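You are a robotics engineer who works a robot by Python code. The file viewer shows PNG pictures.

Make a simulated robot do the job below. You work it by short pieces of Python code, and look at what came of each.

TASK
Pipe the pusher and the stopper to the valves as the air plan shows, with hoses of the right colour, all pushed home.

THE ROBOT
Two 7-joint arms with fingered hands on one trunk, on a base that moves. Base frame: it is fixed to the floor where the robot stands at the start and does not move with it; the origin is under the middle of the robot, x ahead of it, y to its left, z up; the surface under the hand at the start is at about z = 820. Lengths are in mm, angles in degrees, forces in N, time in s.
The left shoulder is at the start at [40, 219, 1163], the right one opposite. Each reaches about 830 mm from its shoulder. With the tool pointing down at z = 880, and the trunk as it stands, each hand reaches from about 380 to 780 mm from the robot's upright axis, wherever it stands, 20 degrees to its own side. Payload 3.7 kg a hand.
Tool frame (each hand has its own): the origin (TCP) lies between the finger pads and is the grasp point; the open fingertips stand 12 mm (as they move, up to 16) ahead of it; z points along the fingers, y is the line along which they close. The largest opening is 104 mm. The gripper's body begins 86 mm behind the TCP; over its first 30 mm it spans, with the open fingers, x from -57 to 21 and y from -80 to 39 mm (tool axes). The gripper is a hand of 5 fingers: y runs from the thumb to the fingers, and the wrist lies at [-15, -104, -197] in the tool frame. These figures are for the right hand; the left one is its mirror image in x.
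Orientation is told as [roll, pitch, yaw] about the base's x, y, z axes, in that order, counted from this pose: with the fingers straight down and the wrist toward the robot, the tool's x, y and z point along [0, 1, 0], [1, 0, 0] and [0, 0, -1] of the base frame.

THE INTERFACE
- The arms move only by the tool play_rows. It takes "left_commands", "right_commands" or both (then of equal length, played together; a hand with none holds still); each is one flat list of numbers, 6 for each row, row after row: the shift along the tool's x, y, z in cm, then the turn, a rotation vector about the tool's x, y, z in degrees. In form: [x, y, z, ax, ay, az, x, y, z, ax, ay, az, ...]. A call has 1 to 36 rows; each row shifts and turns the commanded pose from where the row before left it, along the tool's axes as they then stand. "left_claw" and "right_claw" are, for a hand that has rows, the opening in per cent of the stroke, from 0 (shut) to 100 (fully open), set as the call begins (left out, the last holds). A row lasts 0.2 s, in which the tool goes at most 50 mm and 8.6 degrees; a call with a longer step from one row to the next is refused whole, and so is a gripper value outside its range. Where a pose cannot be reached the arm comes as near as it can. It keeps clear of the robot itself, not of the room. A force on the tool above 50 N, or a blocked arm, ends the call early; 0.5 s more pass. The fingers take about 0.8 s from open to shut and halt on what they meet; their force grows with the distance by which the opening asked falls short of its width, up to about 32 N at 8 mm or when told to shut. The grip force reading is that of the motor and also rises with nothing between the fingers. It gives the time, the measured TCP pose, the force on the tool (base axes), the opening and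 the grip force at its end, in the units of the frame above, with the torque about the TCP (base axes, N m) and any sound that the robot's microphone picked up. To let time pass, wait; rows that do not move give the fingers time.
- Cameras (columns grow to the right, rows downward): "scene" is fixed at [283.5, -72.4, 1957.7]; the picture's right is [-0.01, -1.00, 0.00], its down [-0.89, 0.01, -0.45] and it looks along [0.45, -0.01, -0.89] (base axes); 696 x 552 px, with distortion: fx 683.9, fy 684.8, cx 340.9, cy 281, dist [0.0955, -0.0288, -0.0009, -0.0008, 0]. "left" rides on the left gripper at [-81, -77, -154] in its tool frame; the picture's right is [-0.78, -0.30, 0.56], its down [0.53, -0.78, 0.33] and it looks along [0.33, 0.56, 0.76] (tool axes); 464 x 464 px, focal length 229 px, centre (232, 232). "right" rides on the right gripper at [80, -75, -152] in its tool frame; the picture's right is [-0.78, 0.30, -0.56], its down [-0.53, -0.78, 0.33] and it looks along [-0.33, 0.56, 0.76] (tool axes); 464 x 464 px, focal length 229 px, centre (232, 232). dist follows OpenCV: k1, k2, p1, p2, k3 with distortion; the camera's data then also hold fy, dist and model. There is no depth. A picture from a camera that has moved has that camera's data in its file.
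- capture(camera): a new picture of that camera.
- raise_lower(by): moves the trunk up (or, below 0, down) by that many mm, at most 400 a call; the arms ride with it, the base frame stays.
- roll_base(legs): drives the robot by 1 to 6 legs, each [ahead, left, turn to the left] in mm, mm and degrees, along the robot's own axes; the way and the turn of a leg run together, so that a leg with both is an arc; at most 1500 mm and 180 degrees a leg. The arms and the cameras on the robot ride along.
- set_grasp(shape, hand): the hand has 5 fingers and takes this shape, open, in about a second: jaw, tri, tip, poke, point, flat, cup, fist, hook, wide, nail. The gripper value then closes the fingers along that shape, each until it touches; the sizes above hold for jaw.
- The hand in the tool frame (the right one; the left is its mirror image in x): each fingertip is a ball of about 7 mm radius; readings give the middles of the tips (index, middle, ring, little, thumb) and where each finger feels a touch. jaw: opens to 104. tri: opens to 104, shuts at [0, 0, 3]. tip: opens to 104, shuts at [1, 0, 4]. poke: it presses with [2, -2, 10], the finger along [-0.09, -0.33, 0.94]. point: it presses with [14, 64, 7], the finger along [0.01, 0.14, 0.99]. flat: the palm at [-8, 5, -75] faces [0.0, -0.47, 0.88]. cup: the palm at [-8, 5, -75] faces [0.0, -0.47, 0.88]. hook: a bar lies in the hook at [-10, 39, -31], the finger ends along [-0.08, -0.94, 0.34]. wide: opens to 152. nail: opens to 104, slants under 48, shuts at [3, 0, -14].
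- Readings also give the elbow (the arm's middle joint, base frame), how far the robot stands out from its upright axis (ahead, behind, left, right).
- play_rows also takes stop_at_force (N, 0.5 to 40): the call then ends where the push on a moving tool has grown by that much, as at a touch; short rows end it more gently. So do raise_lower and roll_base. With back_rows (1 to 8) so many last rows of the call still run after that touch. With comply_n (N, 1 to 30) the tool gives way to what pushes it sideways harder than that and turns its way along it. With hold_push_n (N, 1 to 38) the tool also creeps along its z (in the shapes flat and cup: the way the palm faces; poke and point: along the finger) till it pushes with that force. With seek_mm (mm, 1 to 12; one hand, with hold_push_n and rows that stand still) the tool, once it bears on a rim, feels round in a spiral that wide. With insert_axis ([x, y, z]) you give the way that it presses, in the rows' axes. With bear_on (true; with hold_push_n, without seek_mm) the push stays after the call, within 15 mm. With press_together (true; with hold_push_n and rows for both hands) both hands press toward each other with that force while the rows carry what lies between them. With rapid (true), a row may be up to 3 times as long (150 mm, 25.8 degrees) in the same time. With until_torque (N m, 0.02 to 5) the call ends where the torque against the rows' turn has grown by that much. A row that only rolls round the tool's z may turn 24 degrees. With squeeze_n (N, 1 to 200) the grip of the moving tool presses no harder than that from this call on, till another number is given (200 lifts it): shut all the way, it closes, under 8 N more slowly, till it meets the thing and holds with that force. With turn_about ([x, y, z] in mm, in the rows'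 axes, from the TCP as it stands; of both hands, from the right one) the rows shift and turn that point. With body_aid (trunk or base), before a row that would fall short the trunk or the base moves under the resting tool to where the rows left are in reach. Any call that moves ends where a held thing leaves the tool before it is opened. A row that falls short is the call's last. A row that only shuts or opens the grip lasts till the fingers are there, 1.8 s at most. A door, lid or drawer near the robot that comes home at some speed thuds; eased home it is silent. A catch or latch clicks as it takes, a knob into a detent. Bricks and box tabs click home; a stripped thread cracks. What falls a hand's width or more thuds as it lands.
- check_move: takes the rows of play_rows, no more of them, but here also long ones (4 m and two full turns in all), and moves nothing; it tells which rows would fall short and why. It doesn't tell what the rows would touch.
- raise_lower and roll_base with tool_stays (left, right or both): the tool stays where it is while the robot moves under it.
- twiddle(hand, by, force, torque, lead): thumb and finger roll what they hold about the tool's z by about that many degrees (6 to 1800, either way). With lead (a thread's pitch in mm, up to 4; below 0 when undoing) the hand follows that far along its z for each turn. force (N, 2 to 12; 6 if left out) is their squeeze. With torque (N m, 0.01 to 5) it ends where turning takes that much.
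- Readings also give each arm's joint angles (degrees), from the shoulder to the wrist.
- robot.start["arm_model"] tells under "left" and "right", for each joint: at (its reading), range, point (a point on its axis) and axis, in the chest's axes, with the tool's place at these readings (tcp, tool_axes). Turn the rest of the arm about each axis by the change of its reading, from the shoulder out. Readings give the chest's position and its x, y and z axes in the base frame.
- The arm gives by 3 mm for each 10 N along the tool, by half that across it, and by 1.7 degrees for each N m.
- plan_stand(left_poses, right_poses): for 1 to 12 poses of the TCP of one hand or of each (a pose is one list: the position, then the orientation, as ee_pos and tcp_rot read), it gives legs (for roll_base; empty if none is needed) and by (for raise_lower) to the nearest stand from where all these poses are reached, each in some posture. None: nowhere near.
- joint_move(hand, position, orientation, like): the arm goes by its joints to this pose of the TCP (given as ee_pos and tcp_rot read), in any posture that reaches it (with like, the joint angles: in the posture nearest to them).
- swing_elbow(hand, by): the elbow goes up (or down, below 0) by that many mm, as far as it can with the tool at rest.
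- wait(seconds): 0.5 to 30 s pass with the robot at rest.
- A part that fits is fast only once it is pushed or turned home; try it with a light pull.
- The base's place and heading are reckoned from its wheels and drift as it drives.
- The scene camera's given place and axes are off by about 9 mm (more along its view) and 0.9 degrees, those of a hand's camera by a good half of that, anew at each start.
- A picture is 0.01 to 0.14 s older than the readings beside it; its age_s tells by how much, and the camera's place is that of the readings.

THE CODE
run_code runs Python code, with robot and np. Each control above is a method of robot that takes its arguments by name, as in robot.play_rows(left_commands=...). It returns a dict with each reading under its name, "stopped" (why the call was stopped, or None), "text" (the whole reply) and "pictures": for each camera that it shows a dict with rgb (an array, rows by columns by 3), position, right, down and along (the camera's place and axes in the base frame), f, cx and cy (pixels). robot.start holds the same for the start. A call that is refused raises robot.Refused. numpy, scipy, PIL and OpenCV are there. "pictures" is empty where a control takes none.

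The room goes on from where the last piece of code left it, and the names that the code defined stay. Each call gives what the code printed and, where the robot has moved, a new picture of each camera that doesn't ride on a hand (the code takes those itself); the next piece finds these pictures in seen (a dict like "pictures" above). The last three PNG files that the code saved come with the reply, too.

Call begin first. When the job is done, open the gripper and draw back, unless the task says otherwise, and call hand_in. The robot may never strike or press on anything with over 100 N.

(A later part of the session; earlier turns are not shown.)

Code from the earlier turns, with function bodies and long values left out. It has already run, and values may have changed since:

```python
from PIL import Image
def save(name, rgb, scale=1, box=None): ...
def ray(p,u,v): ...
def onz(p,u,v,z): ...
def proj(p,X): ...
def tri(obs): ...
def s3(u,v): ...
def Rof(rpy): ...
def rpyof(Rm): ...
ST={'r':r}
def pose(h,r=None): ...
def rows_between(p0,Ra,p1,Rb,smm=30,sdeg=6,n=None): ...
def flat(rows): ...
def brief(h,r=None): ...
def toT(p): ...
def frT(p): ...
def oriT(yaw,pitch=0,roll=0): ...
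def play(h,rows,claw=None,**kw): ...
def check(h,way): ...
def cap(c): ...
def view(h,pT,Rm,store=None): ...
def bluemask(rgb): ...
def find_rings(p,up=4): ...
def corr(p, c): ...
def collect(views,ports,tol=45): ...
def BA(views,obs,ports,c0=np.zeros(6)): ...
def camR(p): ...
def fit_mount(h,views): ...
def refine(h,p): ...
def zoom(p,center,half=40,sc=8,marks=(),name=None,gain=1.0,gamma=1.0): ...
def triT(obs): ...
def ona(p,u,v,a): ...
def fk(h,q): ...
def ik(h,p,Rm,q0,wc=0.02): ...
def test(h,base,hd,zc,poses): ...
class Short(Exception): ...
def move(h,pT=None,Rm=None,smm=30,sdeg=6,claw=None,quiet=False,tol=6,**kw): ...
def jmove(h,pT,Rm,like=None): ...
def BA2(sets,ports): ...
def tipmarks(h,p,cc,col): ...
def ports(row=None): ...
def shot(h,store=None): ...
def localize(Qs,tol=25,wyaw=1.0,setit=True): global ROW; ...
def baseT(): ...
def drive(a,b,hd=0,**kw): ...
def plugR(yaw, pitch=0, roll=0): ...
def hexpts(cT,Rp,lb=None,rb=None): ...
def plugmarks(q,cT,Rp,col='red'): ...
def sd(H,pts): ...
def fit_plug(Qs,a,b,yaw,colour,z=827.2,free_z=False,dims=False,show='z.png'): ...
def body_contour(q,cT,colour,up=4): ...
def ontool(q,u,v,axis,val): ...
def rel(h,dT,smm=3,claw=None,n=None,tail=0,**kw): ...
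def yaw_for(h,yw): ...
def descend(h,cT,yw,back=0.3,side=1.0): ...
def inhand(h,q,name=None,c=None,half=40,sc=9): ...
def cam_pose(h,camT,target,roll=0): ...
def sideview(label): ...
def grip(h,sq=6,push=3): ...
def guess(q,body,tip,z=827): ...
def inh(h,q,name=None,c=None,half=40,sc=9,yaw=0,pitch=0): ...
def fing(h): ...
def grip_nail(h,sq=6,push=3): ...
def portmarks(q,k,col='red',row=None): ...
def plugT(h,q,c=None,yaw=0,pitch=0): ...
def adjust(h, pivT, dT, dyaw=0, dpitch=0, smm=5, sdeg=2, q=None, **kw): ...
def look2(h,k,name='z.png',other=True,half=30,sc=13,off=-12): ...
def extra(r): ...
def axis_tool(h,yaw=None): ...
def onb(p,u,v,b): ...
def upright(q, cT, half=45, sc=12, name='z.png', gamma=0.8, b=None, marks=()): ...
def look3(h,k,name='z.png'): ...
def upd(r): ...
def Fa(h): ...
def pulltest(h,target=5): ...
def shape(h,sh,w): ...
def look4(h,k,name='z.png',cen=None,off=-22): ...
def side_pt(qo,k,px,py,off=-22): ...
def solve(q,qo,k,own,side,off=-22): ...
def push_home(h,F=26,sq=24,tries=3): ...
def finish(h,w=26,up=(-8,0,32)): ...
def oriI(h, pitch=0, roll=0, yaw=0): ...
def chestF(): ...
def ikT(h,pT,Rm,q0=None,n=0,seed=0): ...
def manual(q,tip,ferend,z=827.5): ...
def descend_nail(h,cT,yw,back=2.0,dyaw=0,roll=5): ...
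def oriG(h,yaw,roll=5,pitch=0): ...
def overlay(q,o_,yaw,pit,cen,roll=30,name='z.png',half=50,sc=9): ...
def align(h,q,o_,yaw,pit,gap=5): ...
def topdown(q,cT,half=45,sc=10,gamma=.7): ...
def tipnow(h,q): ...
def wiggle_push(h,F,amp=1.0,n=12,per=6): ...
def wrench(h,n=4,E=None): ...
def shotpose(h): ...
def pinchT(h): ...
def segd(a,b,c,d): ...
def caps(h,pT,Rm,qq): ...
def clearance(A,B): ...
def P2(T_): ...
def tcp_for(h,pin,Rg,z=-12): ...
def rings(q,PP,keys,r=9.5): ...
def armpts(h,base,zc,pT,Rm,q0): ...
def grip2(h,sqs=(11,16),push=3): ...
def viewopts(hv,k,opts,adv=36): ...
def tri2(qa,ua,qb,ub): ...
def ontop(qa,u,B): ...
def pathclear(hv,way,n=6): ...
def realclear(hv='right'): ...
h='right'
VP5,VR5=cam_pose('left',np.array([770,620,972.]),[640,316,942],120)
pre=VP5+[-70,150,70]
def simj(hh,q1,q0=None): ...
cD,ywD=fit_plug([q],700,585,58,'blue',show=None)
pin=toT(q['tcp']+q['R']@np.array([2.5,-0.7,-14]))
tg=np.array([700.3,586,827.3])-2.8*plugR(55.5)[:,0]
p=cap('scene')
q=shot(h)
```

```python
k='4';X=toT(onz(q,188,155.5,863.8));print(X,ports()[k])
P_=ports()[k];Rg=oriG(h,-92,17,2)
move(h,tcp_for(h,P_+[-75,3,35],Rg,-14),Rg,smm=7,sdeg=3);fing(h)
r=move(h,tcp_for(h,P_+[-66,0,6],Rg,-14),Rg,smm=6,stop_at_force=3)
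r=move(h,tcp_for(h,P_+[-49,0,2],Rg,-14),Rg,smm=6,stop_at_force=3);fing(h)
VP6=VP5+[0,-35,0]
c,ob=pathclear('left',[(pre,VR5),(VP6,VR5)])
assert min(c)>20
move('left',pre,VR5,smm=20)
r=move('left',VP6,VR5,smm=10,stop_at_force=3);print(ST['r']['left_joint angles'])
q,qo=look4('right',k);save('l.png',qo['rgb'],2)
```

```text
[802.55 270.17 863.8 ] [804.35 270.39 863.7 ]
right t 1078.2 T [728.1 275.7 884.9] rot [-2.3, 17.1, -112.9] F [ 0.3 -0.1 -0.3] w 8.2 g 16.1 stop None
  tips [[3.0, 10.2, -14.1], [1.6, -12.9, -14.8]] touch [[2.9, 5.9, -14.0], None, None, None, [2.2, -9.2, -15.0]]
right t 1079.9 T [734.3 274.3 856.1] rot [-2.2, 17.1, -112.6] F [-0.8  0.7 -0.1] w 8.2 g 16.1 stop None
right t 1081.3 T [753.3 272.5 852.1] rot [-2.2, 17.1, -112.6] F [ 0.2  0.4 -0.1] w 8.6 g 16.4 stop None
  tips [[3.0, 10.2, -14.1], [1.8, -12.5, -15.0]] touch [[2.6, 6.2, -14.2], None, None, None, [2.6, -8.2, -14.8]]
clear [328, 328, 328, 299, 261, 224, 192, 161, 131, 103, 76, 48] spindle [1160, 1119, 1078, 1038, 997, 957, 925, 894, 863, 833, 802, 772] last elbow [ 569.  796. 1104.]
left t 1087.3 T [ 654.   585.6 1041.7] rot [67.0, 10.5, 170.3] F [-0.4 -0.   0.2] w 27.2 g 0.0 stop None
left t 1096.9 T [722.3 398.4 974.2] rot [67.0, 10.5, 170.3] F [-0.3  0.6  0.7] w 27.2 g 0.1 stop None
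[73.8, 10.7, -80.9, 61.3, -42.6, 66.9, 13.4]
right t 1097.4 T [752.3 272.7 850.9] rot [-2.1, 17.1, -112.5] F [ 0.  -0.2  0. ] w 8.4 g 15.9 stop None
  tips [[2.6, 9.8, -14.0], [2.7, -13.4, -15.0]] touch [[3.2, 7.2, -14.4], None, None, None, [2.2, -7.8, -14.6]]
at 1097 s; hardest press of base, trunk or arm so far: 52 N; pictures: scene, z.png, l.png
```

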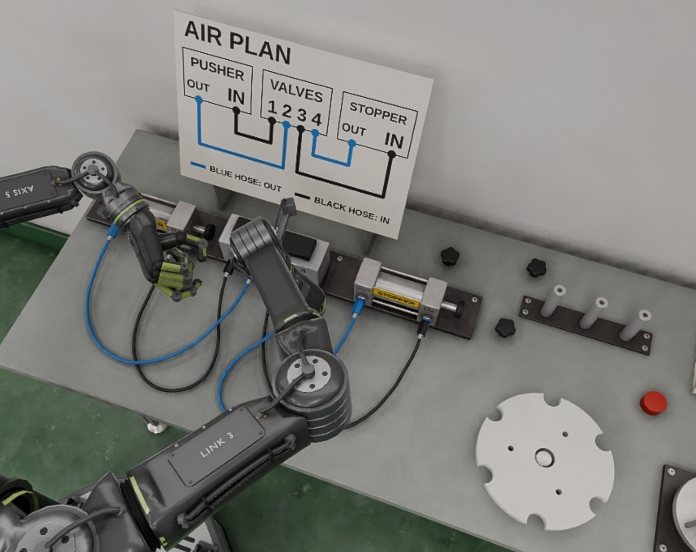

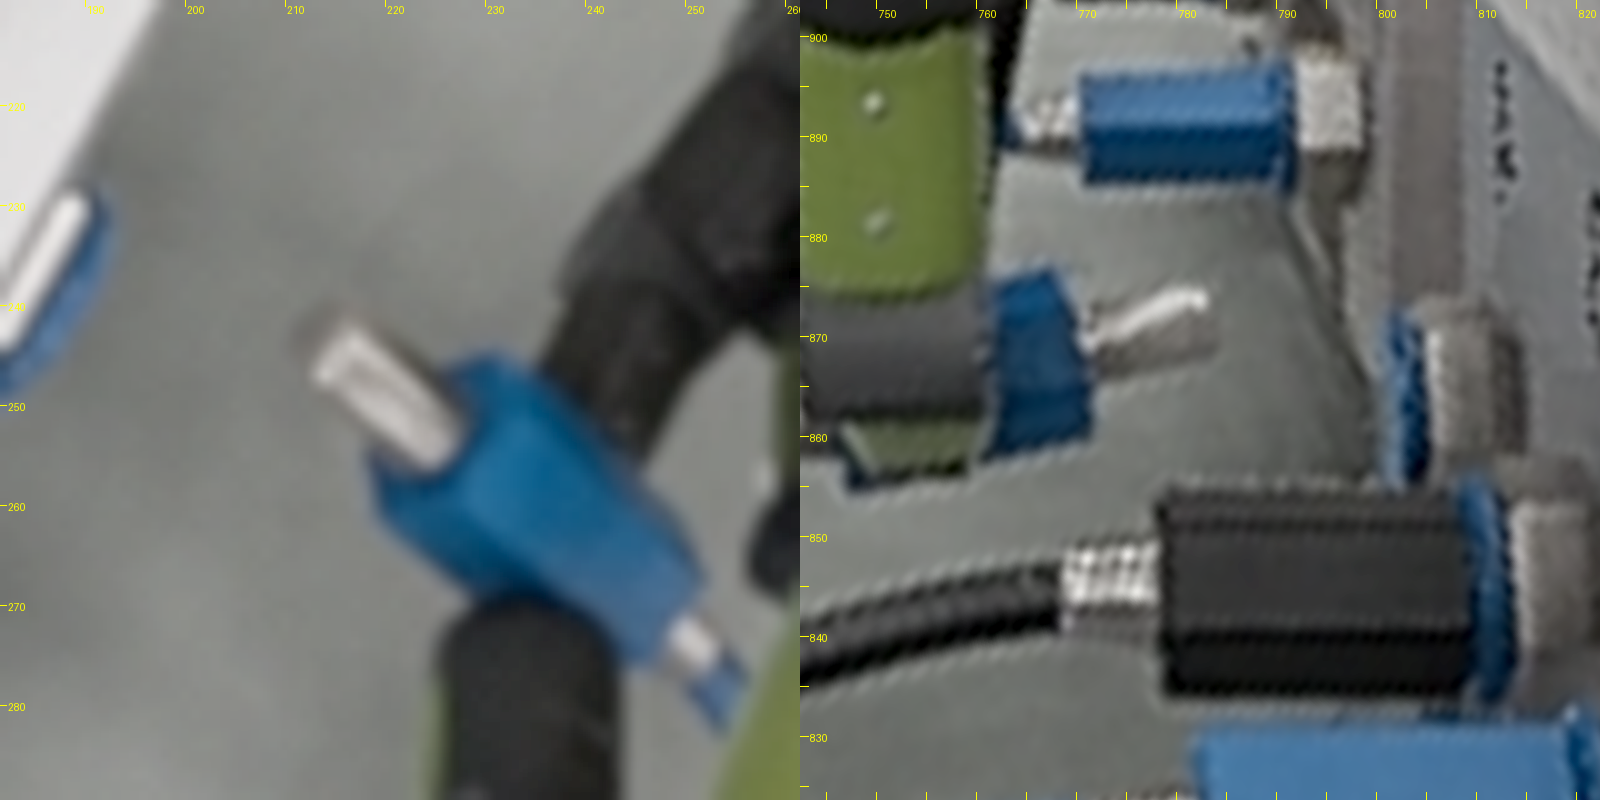

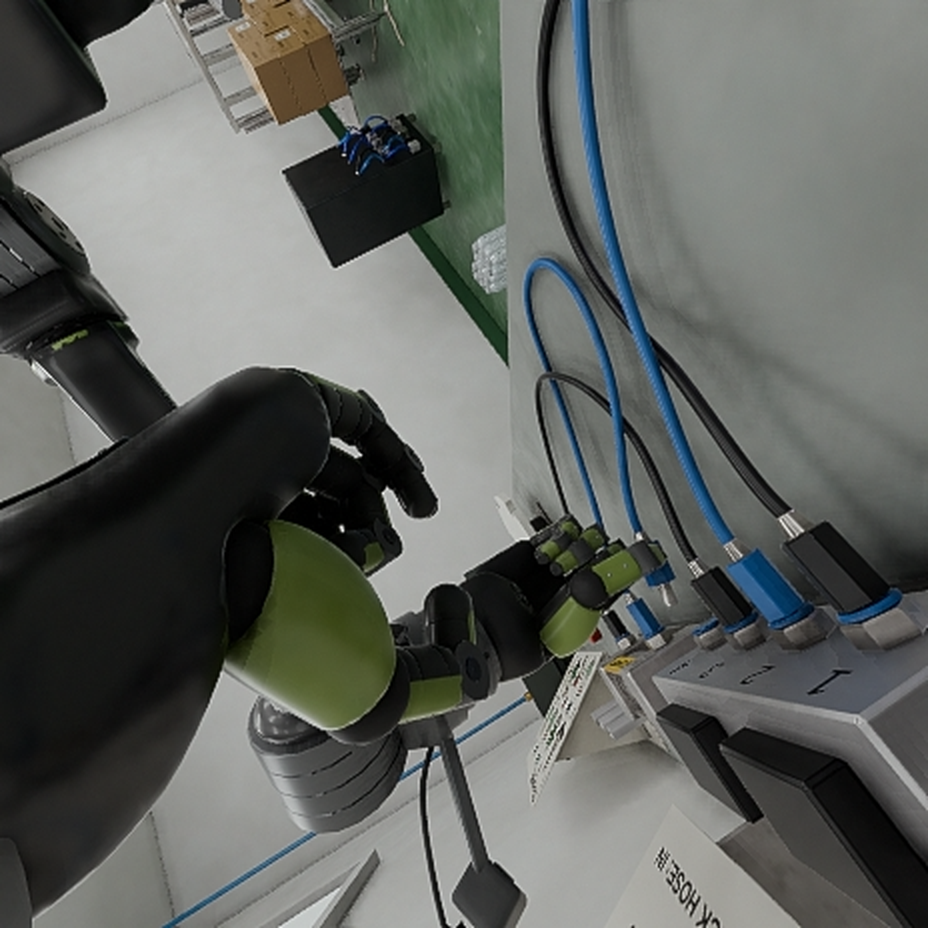

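```python
own=dict(tip=(213.3,242.3),root=(225,252.7),fer=(251.7,275.6),port=(186.3,238.6))
o_,yaw,pit=solve(q,qo,k,own=own,side=dict(tip=(1212,318),root=(1088,345),fer=(766,416),port=(1388,403)))
for n in ('tip','port'): o_[n]=toT(onz(q,*own[n],o_[n][2]))
a=overlay(q,o_,yaw,pit,(220,252),roll=30+17,name=None,half=44,sc=9)
b=upright(qo,ports()[k]+[-45,0,0],half=44,sc=9,name=None)
Image.fromarray(np.hstack([a,b])).save('z.png')
```

```text
tip [784.01 263.49 869.72] a(own)-a(side) 1.1
root [771.28 265.31 867.55] a(own)-a(side) 0.5
fer [738.85 269.37 861.75] a(own)-a(side) -1.5
port [801.19 270.01 863.27] a(own)-a(side) 1.9
yaw -7.4 pitch 9.9 port-tip [17.17  6.52 -6.45] model port [804.35 270.39 863.7 ]
at 1097 s; hardest press of base, trunk or arm so far: 52 N; pictures: z.png
```

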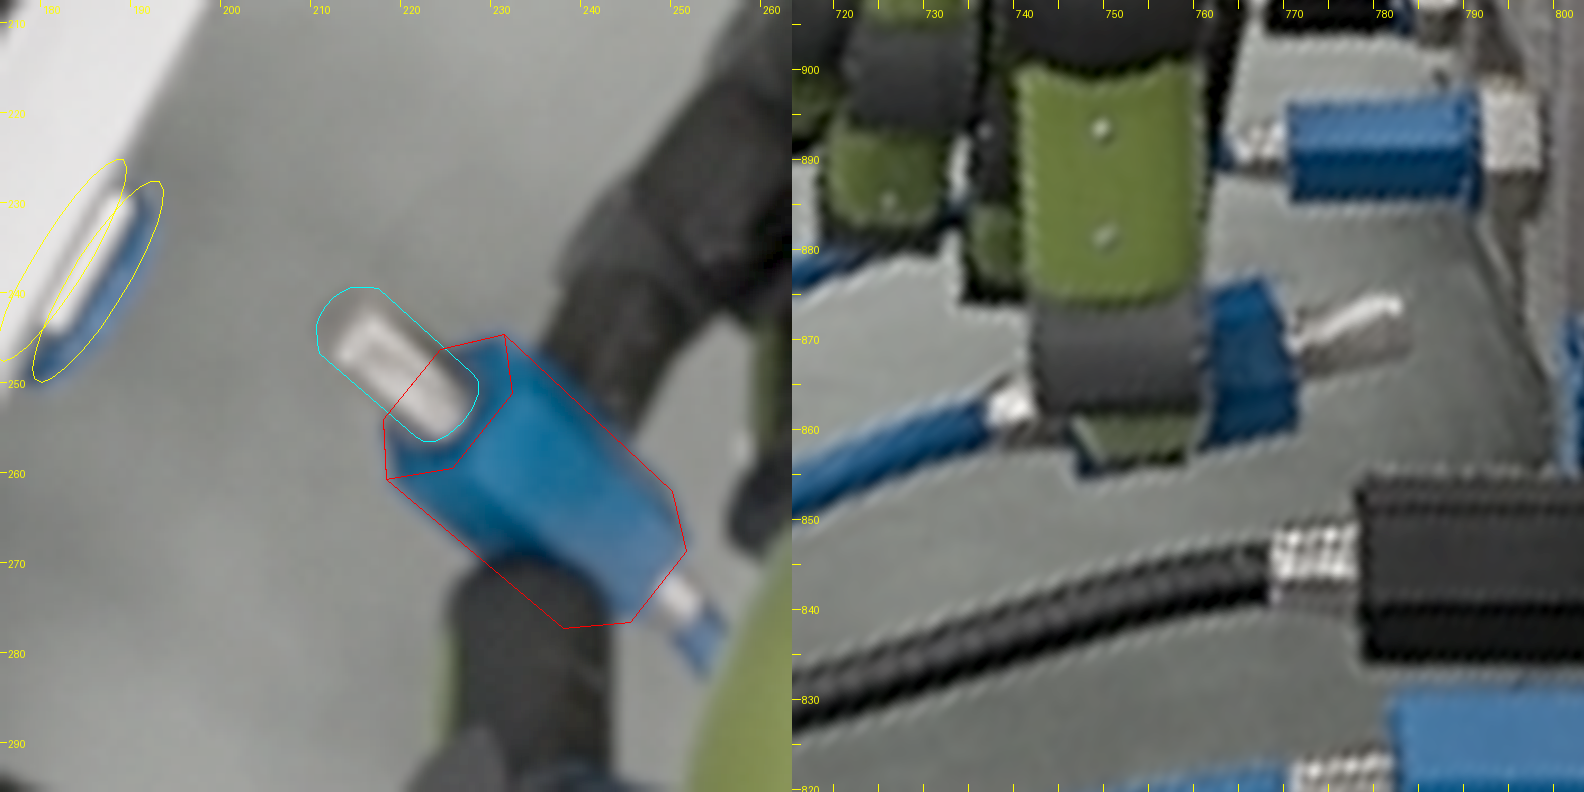

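```python
align(h,q,o_,yaw,pit-1,gap=9)
q,qo=look4(h,k);e=tipnow(h,q);print('cam',toT(q['position']),ST['r']['right_joint angles'])
```

```text
right t 1099.1 T [759.3 274.3 850.7] rot [-10.9, 16.4, -108.3] F [0.8 0.3 0.2] w 8.4 g 15.8 stop None
right t 1099.8 T [759.4 274.4 850.9] rot [-10.9, 16.4, -108.3] F [0.1 0.2 0.3] w 8.4 g 15.8 stop None
  tips [[2.6, 9.8, -14.0], [2.7, -13.4, -15.0]] touch [[3.5, 6.0, -13.7], None, None, None, [1.6, -7.7, -14.6]]
   tip-port [-8.53  0.23  0.92]
cam [ 870.97  318.51 1011.65] [84.0, 32.0, -102.7, 68.3, -101.0, 92.7, -58.7]
at 1100 s; hardest press of base, trunk or arm so far: 52 N; pictures: scene, z.png
```

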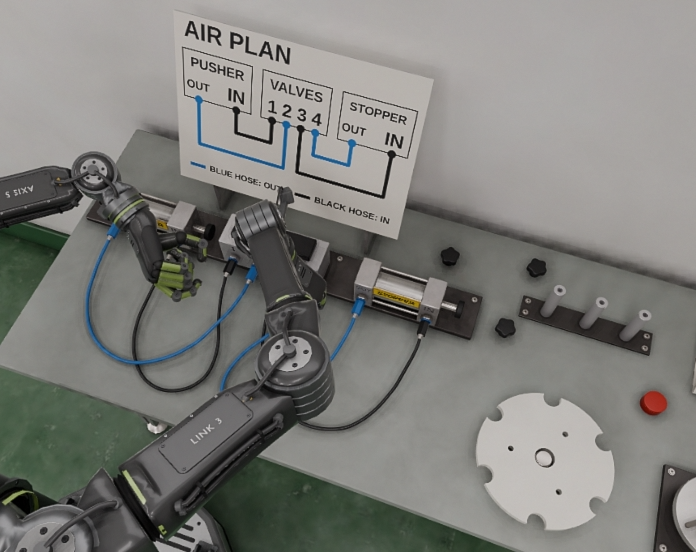

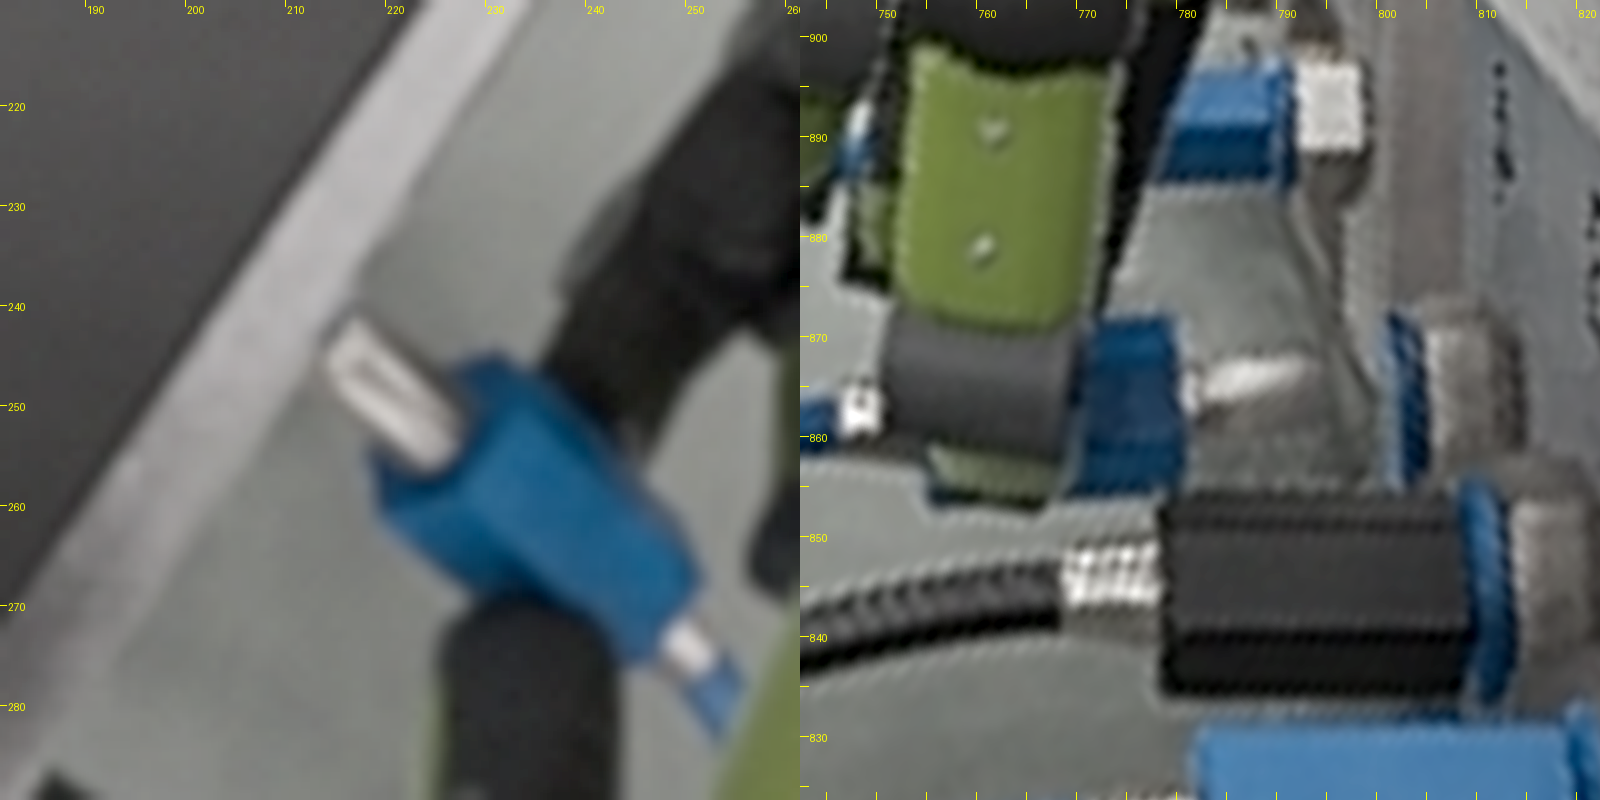

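```python
rel(h,[3,-0.1,-0.5],smm=1,tail=1)
q=shot(h);e=tipnow(h,q)
r=rel(h,[16,-0.1,0],smm=1,stop_at_force=5)
q,qo=look4(h,k);e=tipnow(h,q);wrench(h,2)
```

```text
right t 1100.8 T [761.7 275.1 850. ] rot [-10.9, 16.4, -108.3] F [ 0.6  0.4 -0.8] w 8.4 g 15.5 stop None
   tip-port [-5.49  2.49  0.24]
right t 1104.6 T [770.9 273.9 848.1] rot [-10.9, 16.4, -108.3] F [-1.9 -0.5 -0.9] w 8.0 g 15.9 stop stopped in row 13 (right hand): the force on the tool changed by as much as was asked; the commanded pose now lies on the row's line, as far along as the tool got
right t 1105.1 T [770.6 274.1 848.4] rot [-10.9, 16.4, -108.3] F [-2.4 -0.2 -0.5] w 7.9 g 16.0 stop None
  tips [[3.6, 10.0, -13.3], [2.8, -13.2, -15.1]] touch [[3.0, 6.4, -14.3], None, None, None, [3.3, -8.8, -16.0]]
   tip-port [ 3.09  2.81 -0.16]
  F [-2.72  0.05 -0.56] T_tcp [-0.01 -0.05 -0.01] M at stem [-0.01 -0.03  0.  ] arm [34.04 -5.32 13.65]
at 1106 s; hardest press of base, trunk or arm so far: 52 N; pictures: scene, z.png
```

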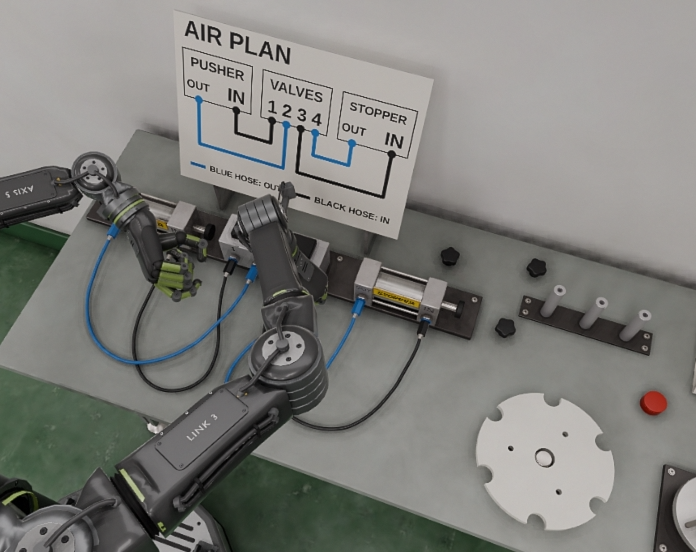

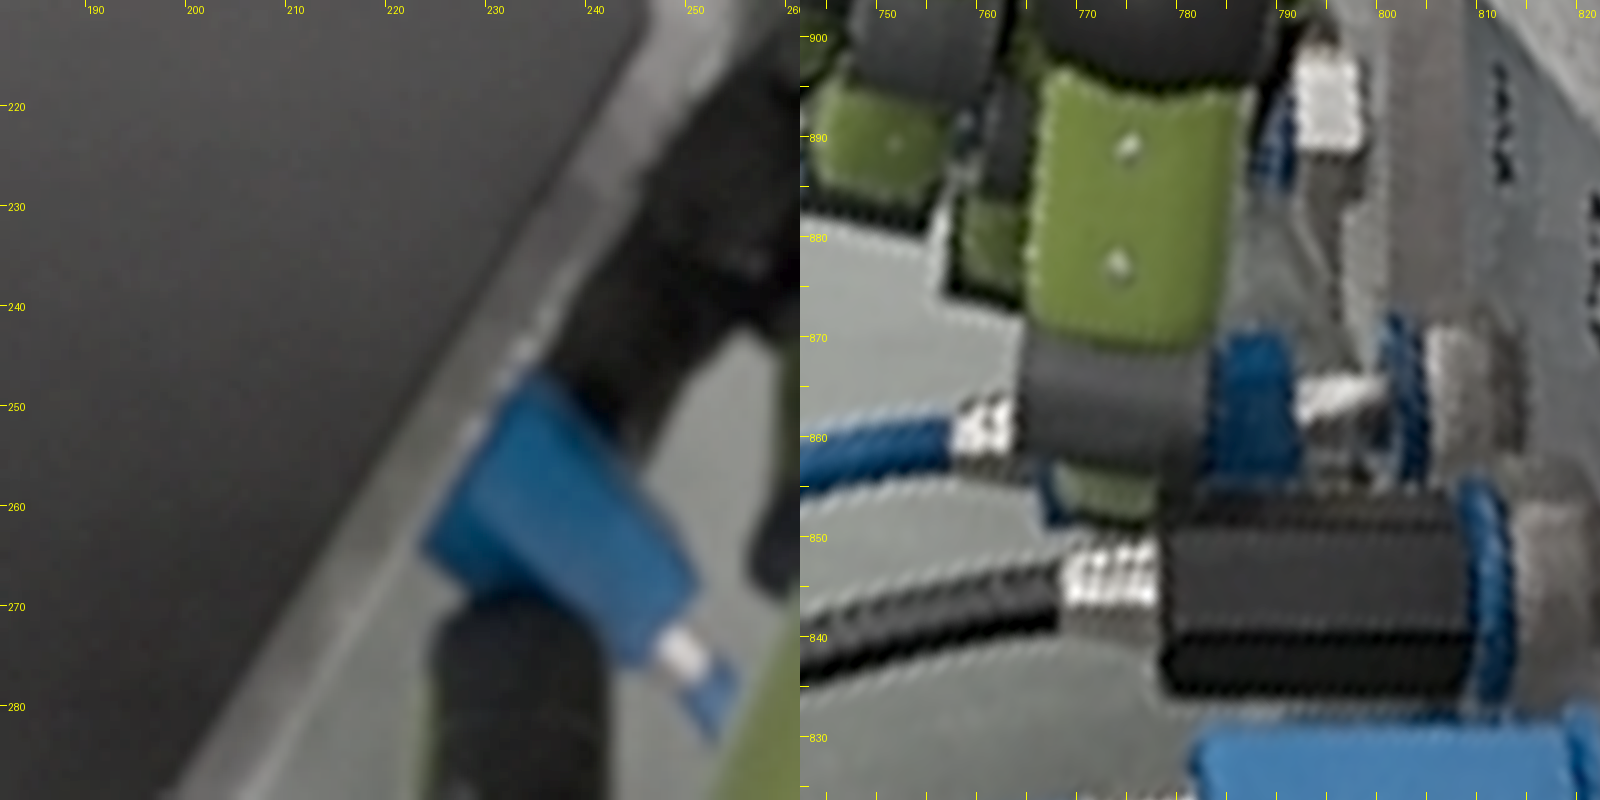

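```python
rel(h,[0,-1.2,1.6],smm=1,tail=2)
wrench(h,2)
play(h,[[0]*6]*2,0,squeeze_n=20)
r=play(h,[[0]*6]*8,hold_push_n=12,insert_axis=axis_tool(h));brief(h);fing(h)
q,qo=look4(h,k);e=tipnow(h,q);wrench(h,2)
```

```text
right t 1106.9 T [771.2 273.8 851.3] rot [-10.9, 16.4, -108.3] F [-1.8  0.8 -0.9] w 7.9 g 16.4 stop None
  F [-1.93  0.97 -1.12] T_tcp [-0.01 -0.01  0.01] M at stem [-0.   -0.03 -0.02] arm [34.91 -3.36 11.3 ]
right t 1110.2 T [776.2 273.3 850.3] rot [-11.1, 16.2, -108.6] F [-7.1 -0.  -0.8] w 7.5 g 20.1 stop None
  tips [[3.5, 9.2, -13.0], [1.1, -13.4, -14.7]] touch [[3.9, 6.4, -13.6], None, None, None, [1.0, -8.8, -15.9]]
right t 1110.7 T [776.2 273.3 850.2] rot [-11.0, 16.2, -108.6] F [-10.6   0.4  -0.4] w 7.5 g 19.8 stop None
  tips [[3.5, 9.2, -13.0], [1.1, -13.4, -14.7]] touch [[3.9, 6.2, -13.8], None, None, None, [1.0, -8.8, -15.1]]
   tip-port [8.   0.5  0.89]
  F [-10.85   0.53  -0.58] T_tcp [-0.   -0.13 -0.07] M at stem [ 0.   -0.01 -0.06] arm [29.19 -3.18 12.64]
at 1112 s; hardest press of base, trunk or arm so far: 52 N; pictures: scene, z.png
```

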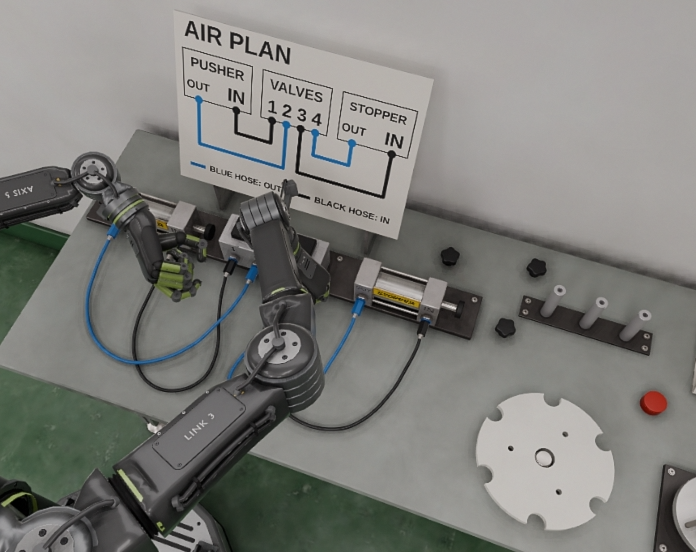

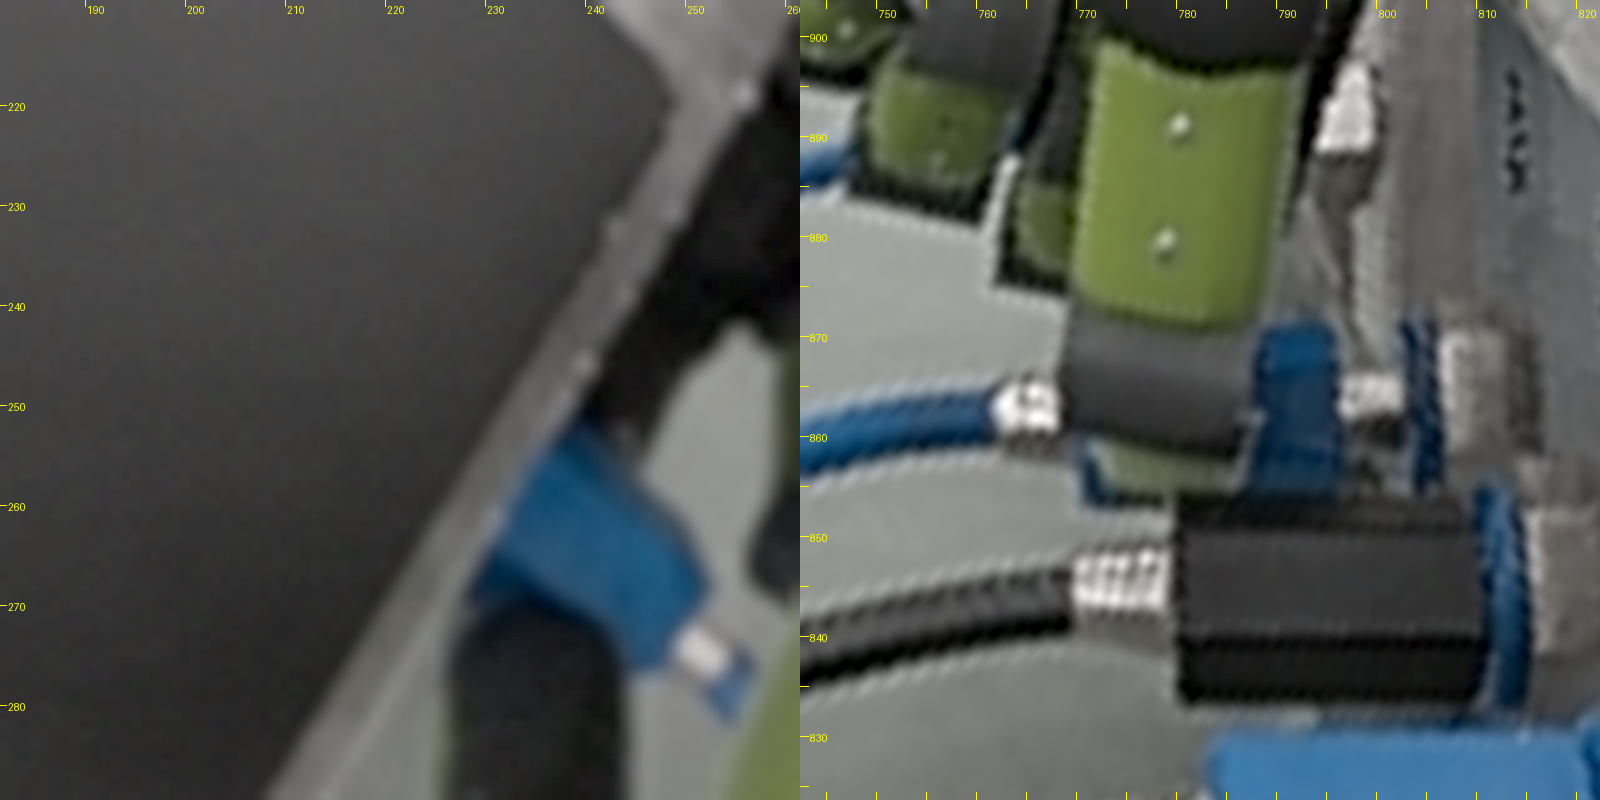

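```python
adjust(h,pinchT(h),[0,0,0],dyaw=-6,dpitch=5,sdeg=1.5)
wrench(h,2);fing(h)
ok=push_home(h,F=26,sq=24,tries=2);print('home',ok)
q,qo=look4(h,k);e=tipnow(h,q);wrench(h,2)
```

```text
right t 1113.3 T [777.5 273.9 848.5] rot [-6.3, 15.9, -113.0] F [-8.6  0.6 -1. ] w 7.4 g 19.7 stop None
  F [-8.98  1.24 -1.43] T_tcp [-0.01 -0.06  0.01] M at stem [0.   0.02 0.02] arm [27.58 -4.08 13.37]
  tips [[3.5, 9.2, -13.0], [1.8, -13.0, -15.2]] touch [[4.4, 5.3, -14.0], None, None, None, [1.9, -9.4, -14.1]]
   HEARD>> snap
right t 1117.2 T [788.1 274.6 850.3] rot [-6.3, 15.8, -113.3] F [-18.3   1.9  -0. ] w 7.0 g 23.7 stop None
  tips [[3.5, 10.4, -13.0], [-2.7, -13.2, -15.3]] touch [[2.5, 5.6, -13.5], None, None, None, [-2.7, -8.3, -14.6]]
home True
right t 1117.7 T [788.2 274.6 850.3] rot [-6.3, 15.8, -113.2] F [-23.8   2.2   0.8] w 7.0 g 23.9 stop None
  tips [[3.5, 10.4, -13.0], [-2.7, -13.2, -15.3]] touch [[3.3, 5.9, -14.3], None, None, None, [-3.1, -7.6, -14.9]]
   tip-port [21.14 -3.1   3.32]
  F [-23.97   2.01   1.17] T_tcp [-0.03 -0.29 -0.16] M at stem [ 0.    0.04 -0.12] arm [14.41 -2.96 12.96]
at 1119 s; hardest press of base, trunk or arm so far: 52 N; pictures: scene, z.png
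```

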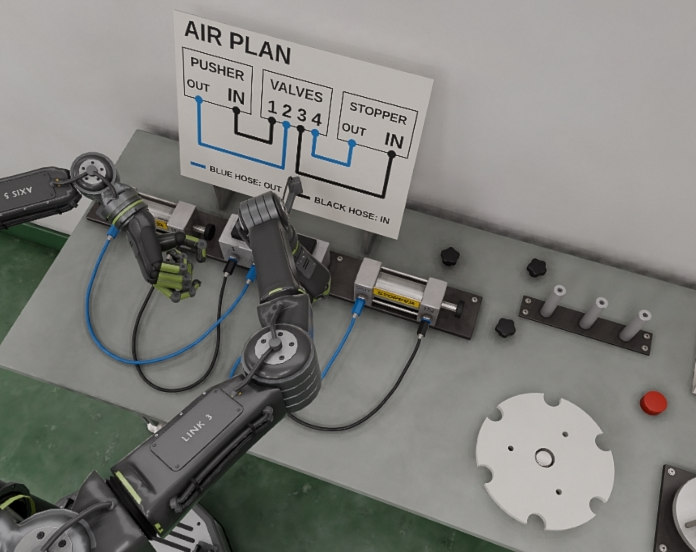

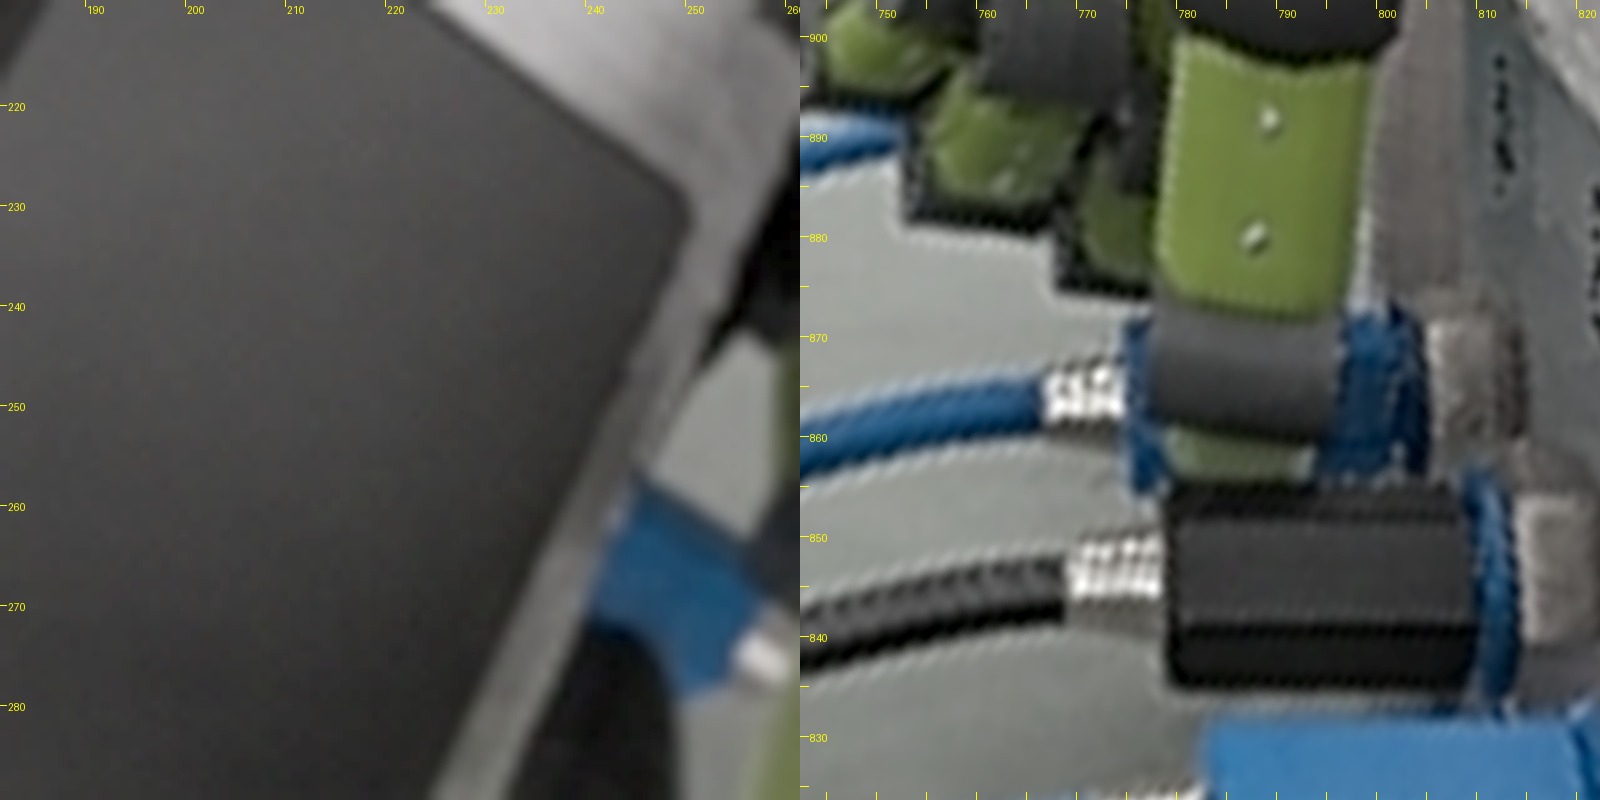

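```python
rel(h,[-8,0,0],smm=1,tail=2)
finish(h,w=22,up=(-8,-9,32))
move(h,[700,250,950],oriG(h,-80,8),smm=10)
move(h,[640,130,1010],oriG(h,-60,0),smm=15)
ql=shot('left');save('l.png',ql['rgb'],2)
a=upright(ql,ports()['2']+[-15,0,0],half=55,sc=8,name='z.png')
```

```text
right t 1120.7 T [787.2 273.5 850.6] rot [-6.1, 16.0, -112.9] F [-7.8  0.5 -1.2] w 7.0 g 23.7 stop None
right t 1121.9 T [786.8 273.6 850.5] rot [-6.0, 16.0, -112.8] F [-4.3  1.4 -0.8] w 7.1 g 23.5 stop None
right t 1122.8 T [786.7 273.6 850.5] rot [-6.0, 16.0, -112.8] F [-2.1  2.  -1. ] w 7.1 g 23.9 stop None
right t 1123.7 T [784.8 274.9 850.7] rot [-6.0, 16.0, -112.8] F [-0.1  2.4 -2.6] w 7.1 g 24.1 stop None
right t 1124.6 T [784.6 274.9 850.8] rot [-6.0, 16.0, -112.8] F [ 4.   2.6 -2.5] w 7.1 g 24.0 stop None
right t 1125.5 T [784.5 274.8 850.9] rot [-6.0, 15.9, -112.9] F [ 5.   2.5 -3. ] w 7.1 g 23.6 stop None
right t 1126.4 T [784.8 273.1 850.1] rot [-5.9, 15.9, -112.9] F [ 7.5  2.2 -2.9] w 7.1 g 24.3 stop None
  tips [[3.5, 10.4, -13.0], [-0.6, -12.9, -14.8]] touch [[1.8, 6.3, -13.9], None, None, None, [-0.9, -8.0, -15.5]]
right t 1127.2 T [785.4 273.1 850.1] rot [-6.0, 15.9, -112.9] F [ 4.9  2.  -2.9] w 7.1 g 23.5 stop None
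right t 1130.3 T [785.5 274.2 850.8] rot [-6.0, 15.9, -112.9] F [ 0.2  0.3 -0.3] w 23.1 g 0.0 stop None
  tips [[1.8, 19.0, -14.7], [2.8, -19.0, -15.3]] touch None
right t 1132.1 T [775.9 264.1 882.9] rot [-5.9, 15.9, -112.9] F [0.3 0.6 0. ] w 23.1 g 0.1 stop None
right t 1134.8 T [699.2 250.  950.4] rot [0.3, 8.2, -100.2] F [0.3 0.6 0.1] w 23.1 g 0.1 stop None
right t 1137.2 T [ 640.7  130.4 1009. ] rot [-0.3, 0.2, -79.9] F [-0.8 -0.3  0.3] w 23.1 g 0.1 stop None
at 1138 s; hardest press of base, trunk or arm so far: 52 N; pictures: scene, l.png, z.png
```

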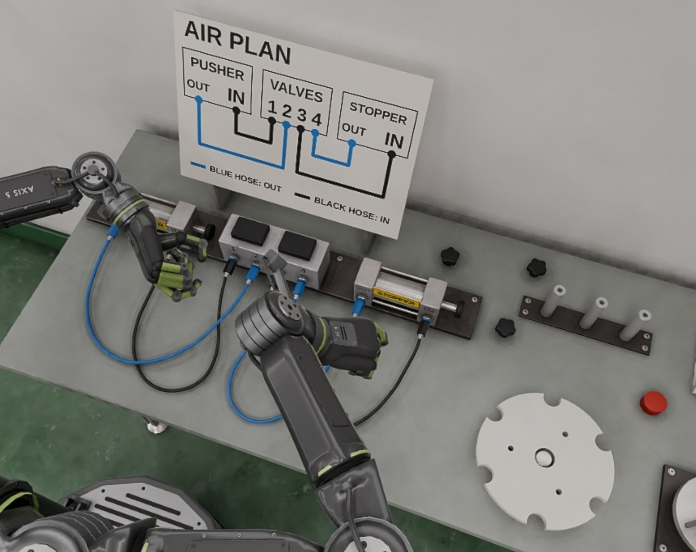

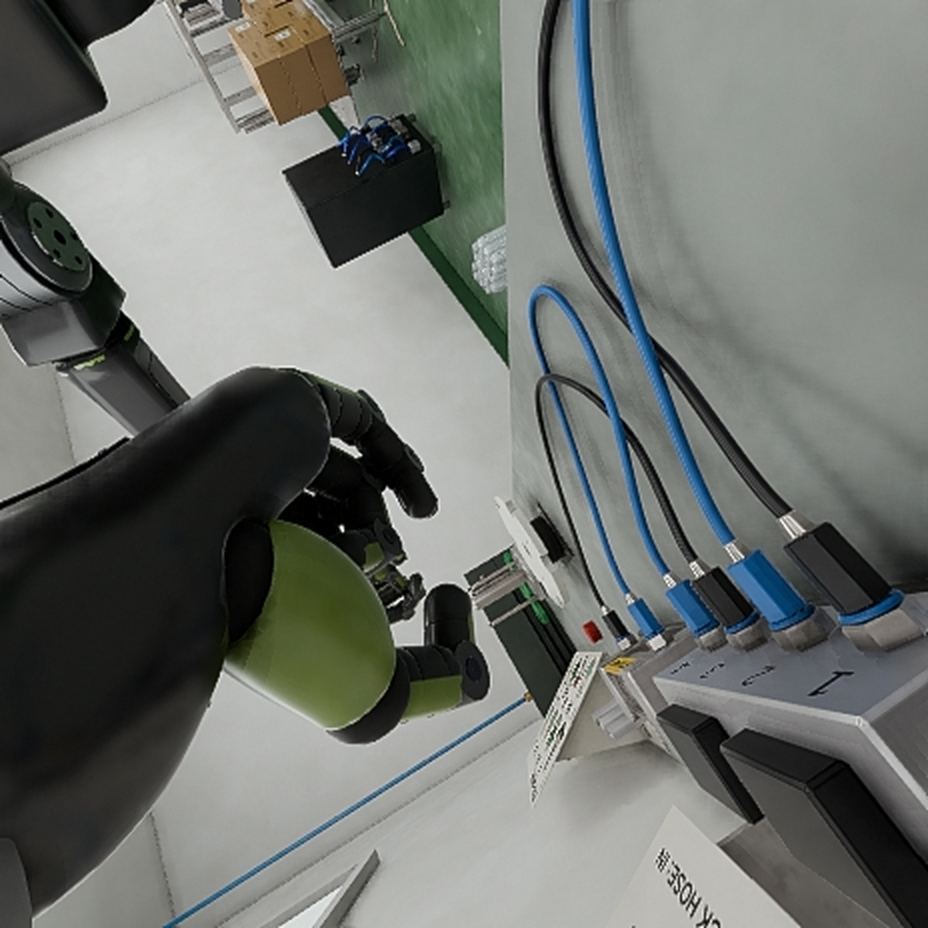

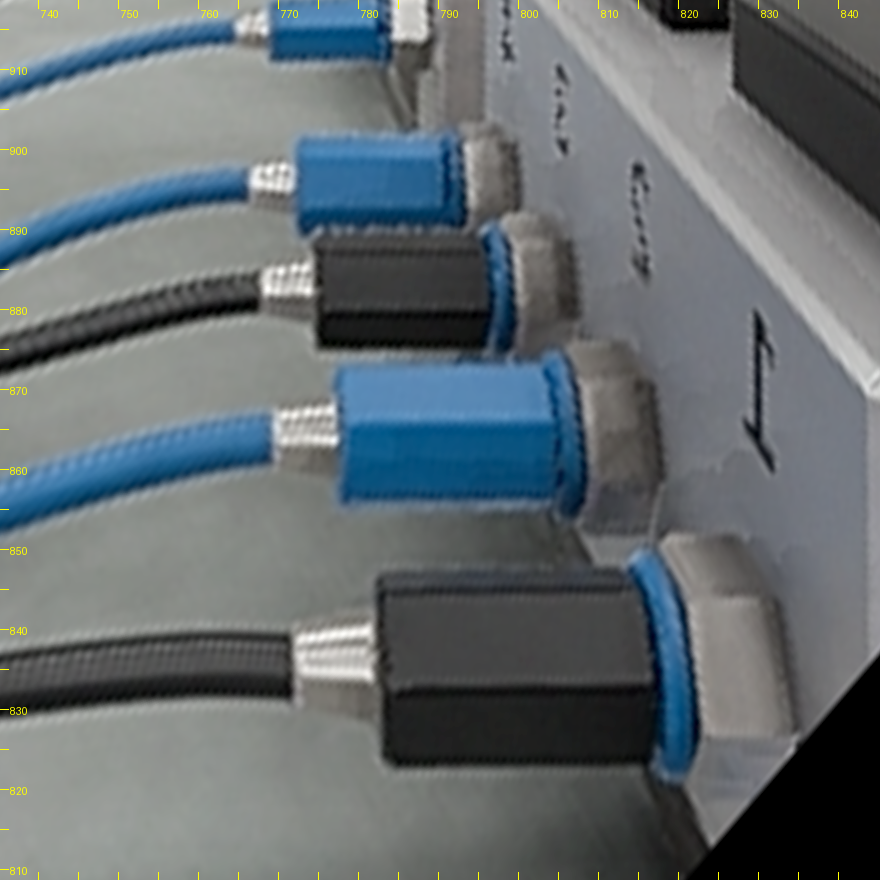

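```python
PP=ports()
move('left',pre,VR5,smm=15)
move('left',VP5+[-10,260,20],VR5,smm=15)
ql=shot('left')
a=upright(ql,PP['PO']+[-12,0,0],half=35,sc=8,name=None);b=upright(ql,PP['PI']+[-12,0,0],half=35,sc=8,name=None)
move('right',[715,135,940],oriG('right',-80,5),smm=12)
qr=shot('right');save('r.png',qr['rgb'],2)
c=topdown(qr,PP['SO']+[-12,0,0],half=35,sc=8);d=topdown(qr,PP['SI']+[-12,0,0],half=35,sc=8)
Image.fromarray(np.vstack([np.hstack([a,b]),np.hstack([c,d])])).save('z.png')
print(ST.get('heard'))
```

```text
left t 1141.2 T [ 653.3  586.3 1041.7] rot [67.0, 10.5, 170.3] F [-0.4 -0.4 -0.1] w 27.2 g 0.1 stop None
left t 1143.5 T [712.3 694.7 992.6] rot [67.1, 10.6, 170.2] F [-1.  -0.2  0.3] w 27.2 g 0.0 stop None
right t 1146.3 T [714.8 135.3 941.4] rot [-0.2, 5.0, -99.7] F [ 1.  -1.3  0.5] w 23.1 g 0.1 stop None
[(357.1, 'snap'), (562.6, 'snap'), (675.7, 'snap'), (756.7, 'snap'), (842.0, 'snap'), (1005.4, 'snap'), (1117.2, 'snap')]
at 1147 s; hardest press of base, trunk or arm so far: 52 N; pictures: scene, r.png, z.png
```

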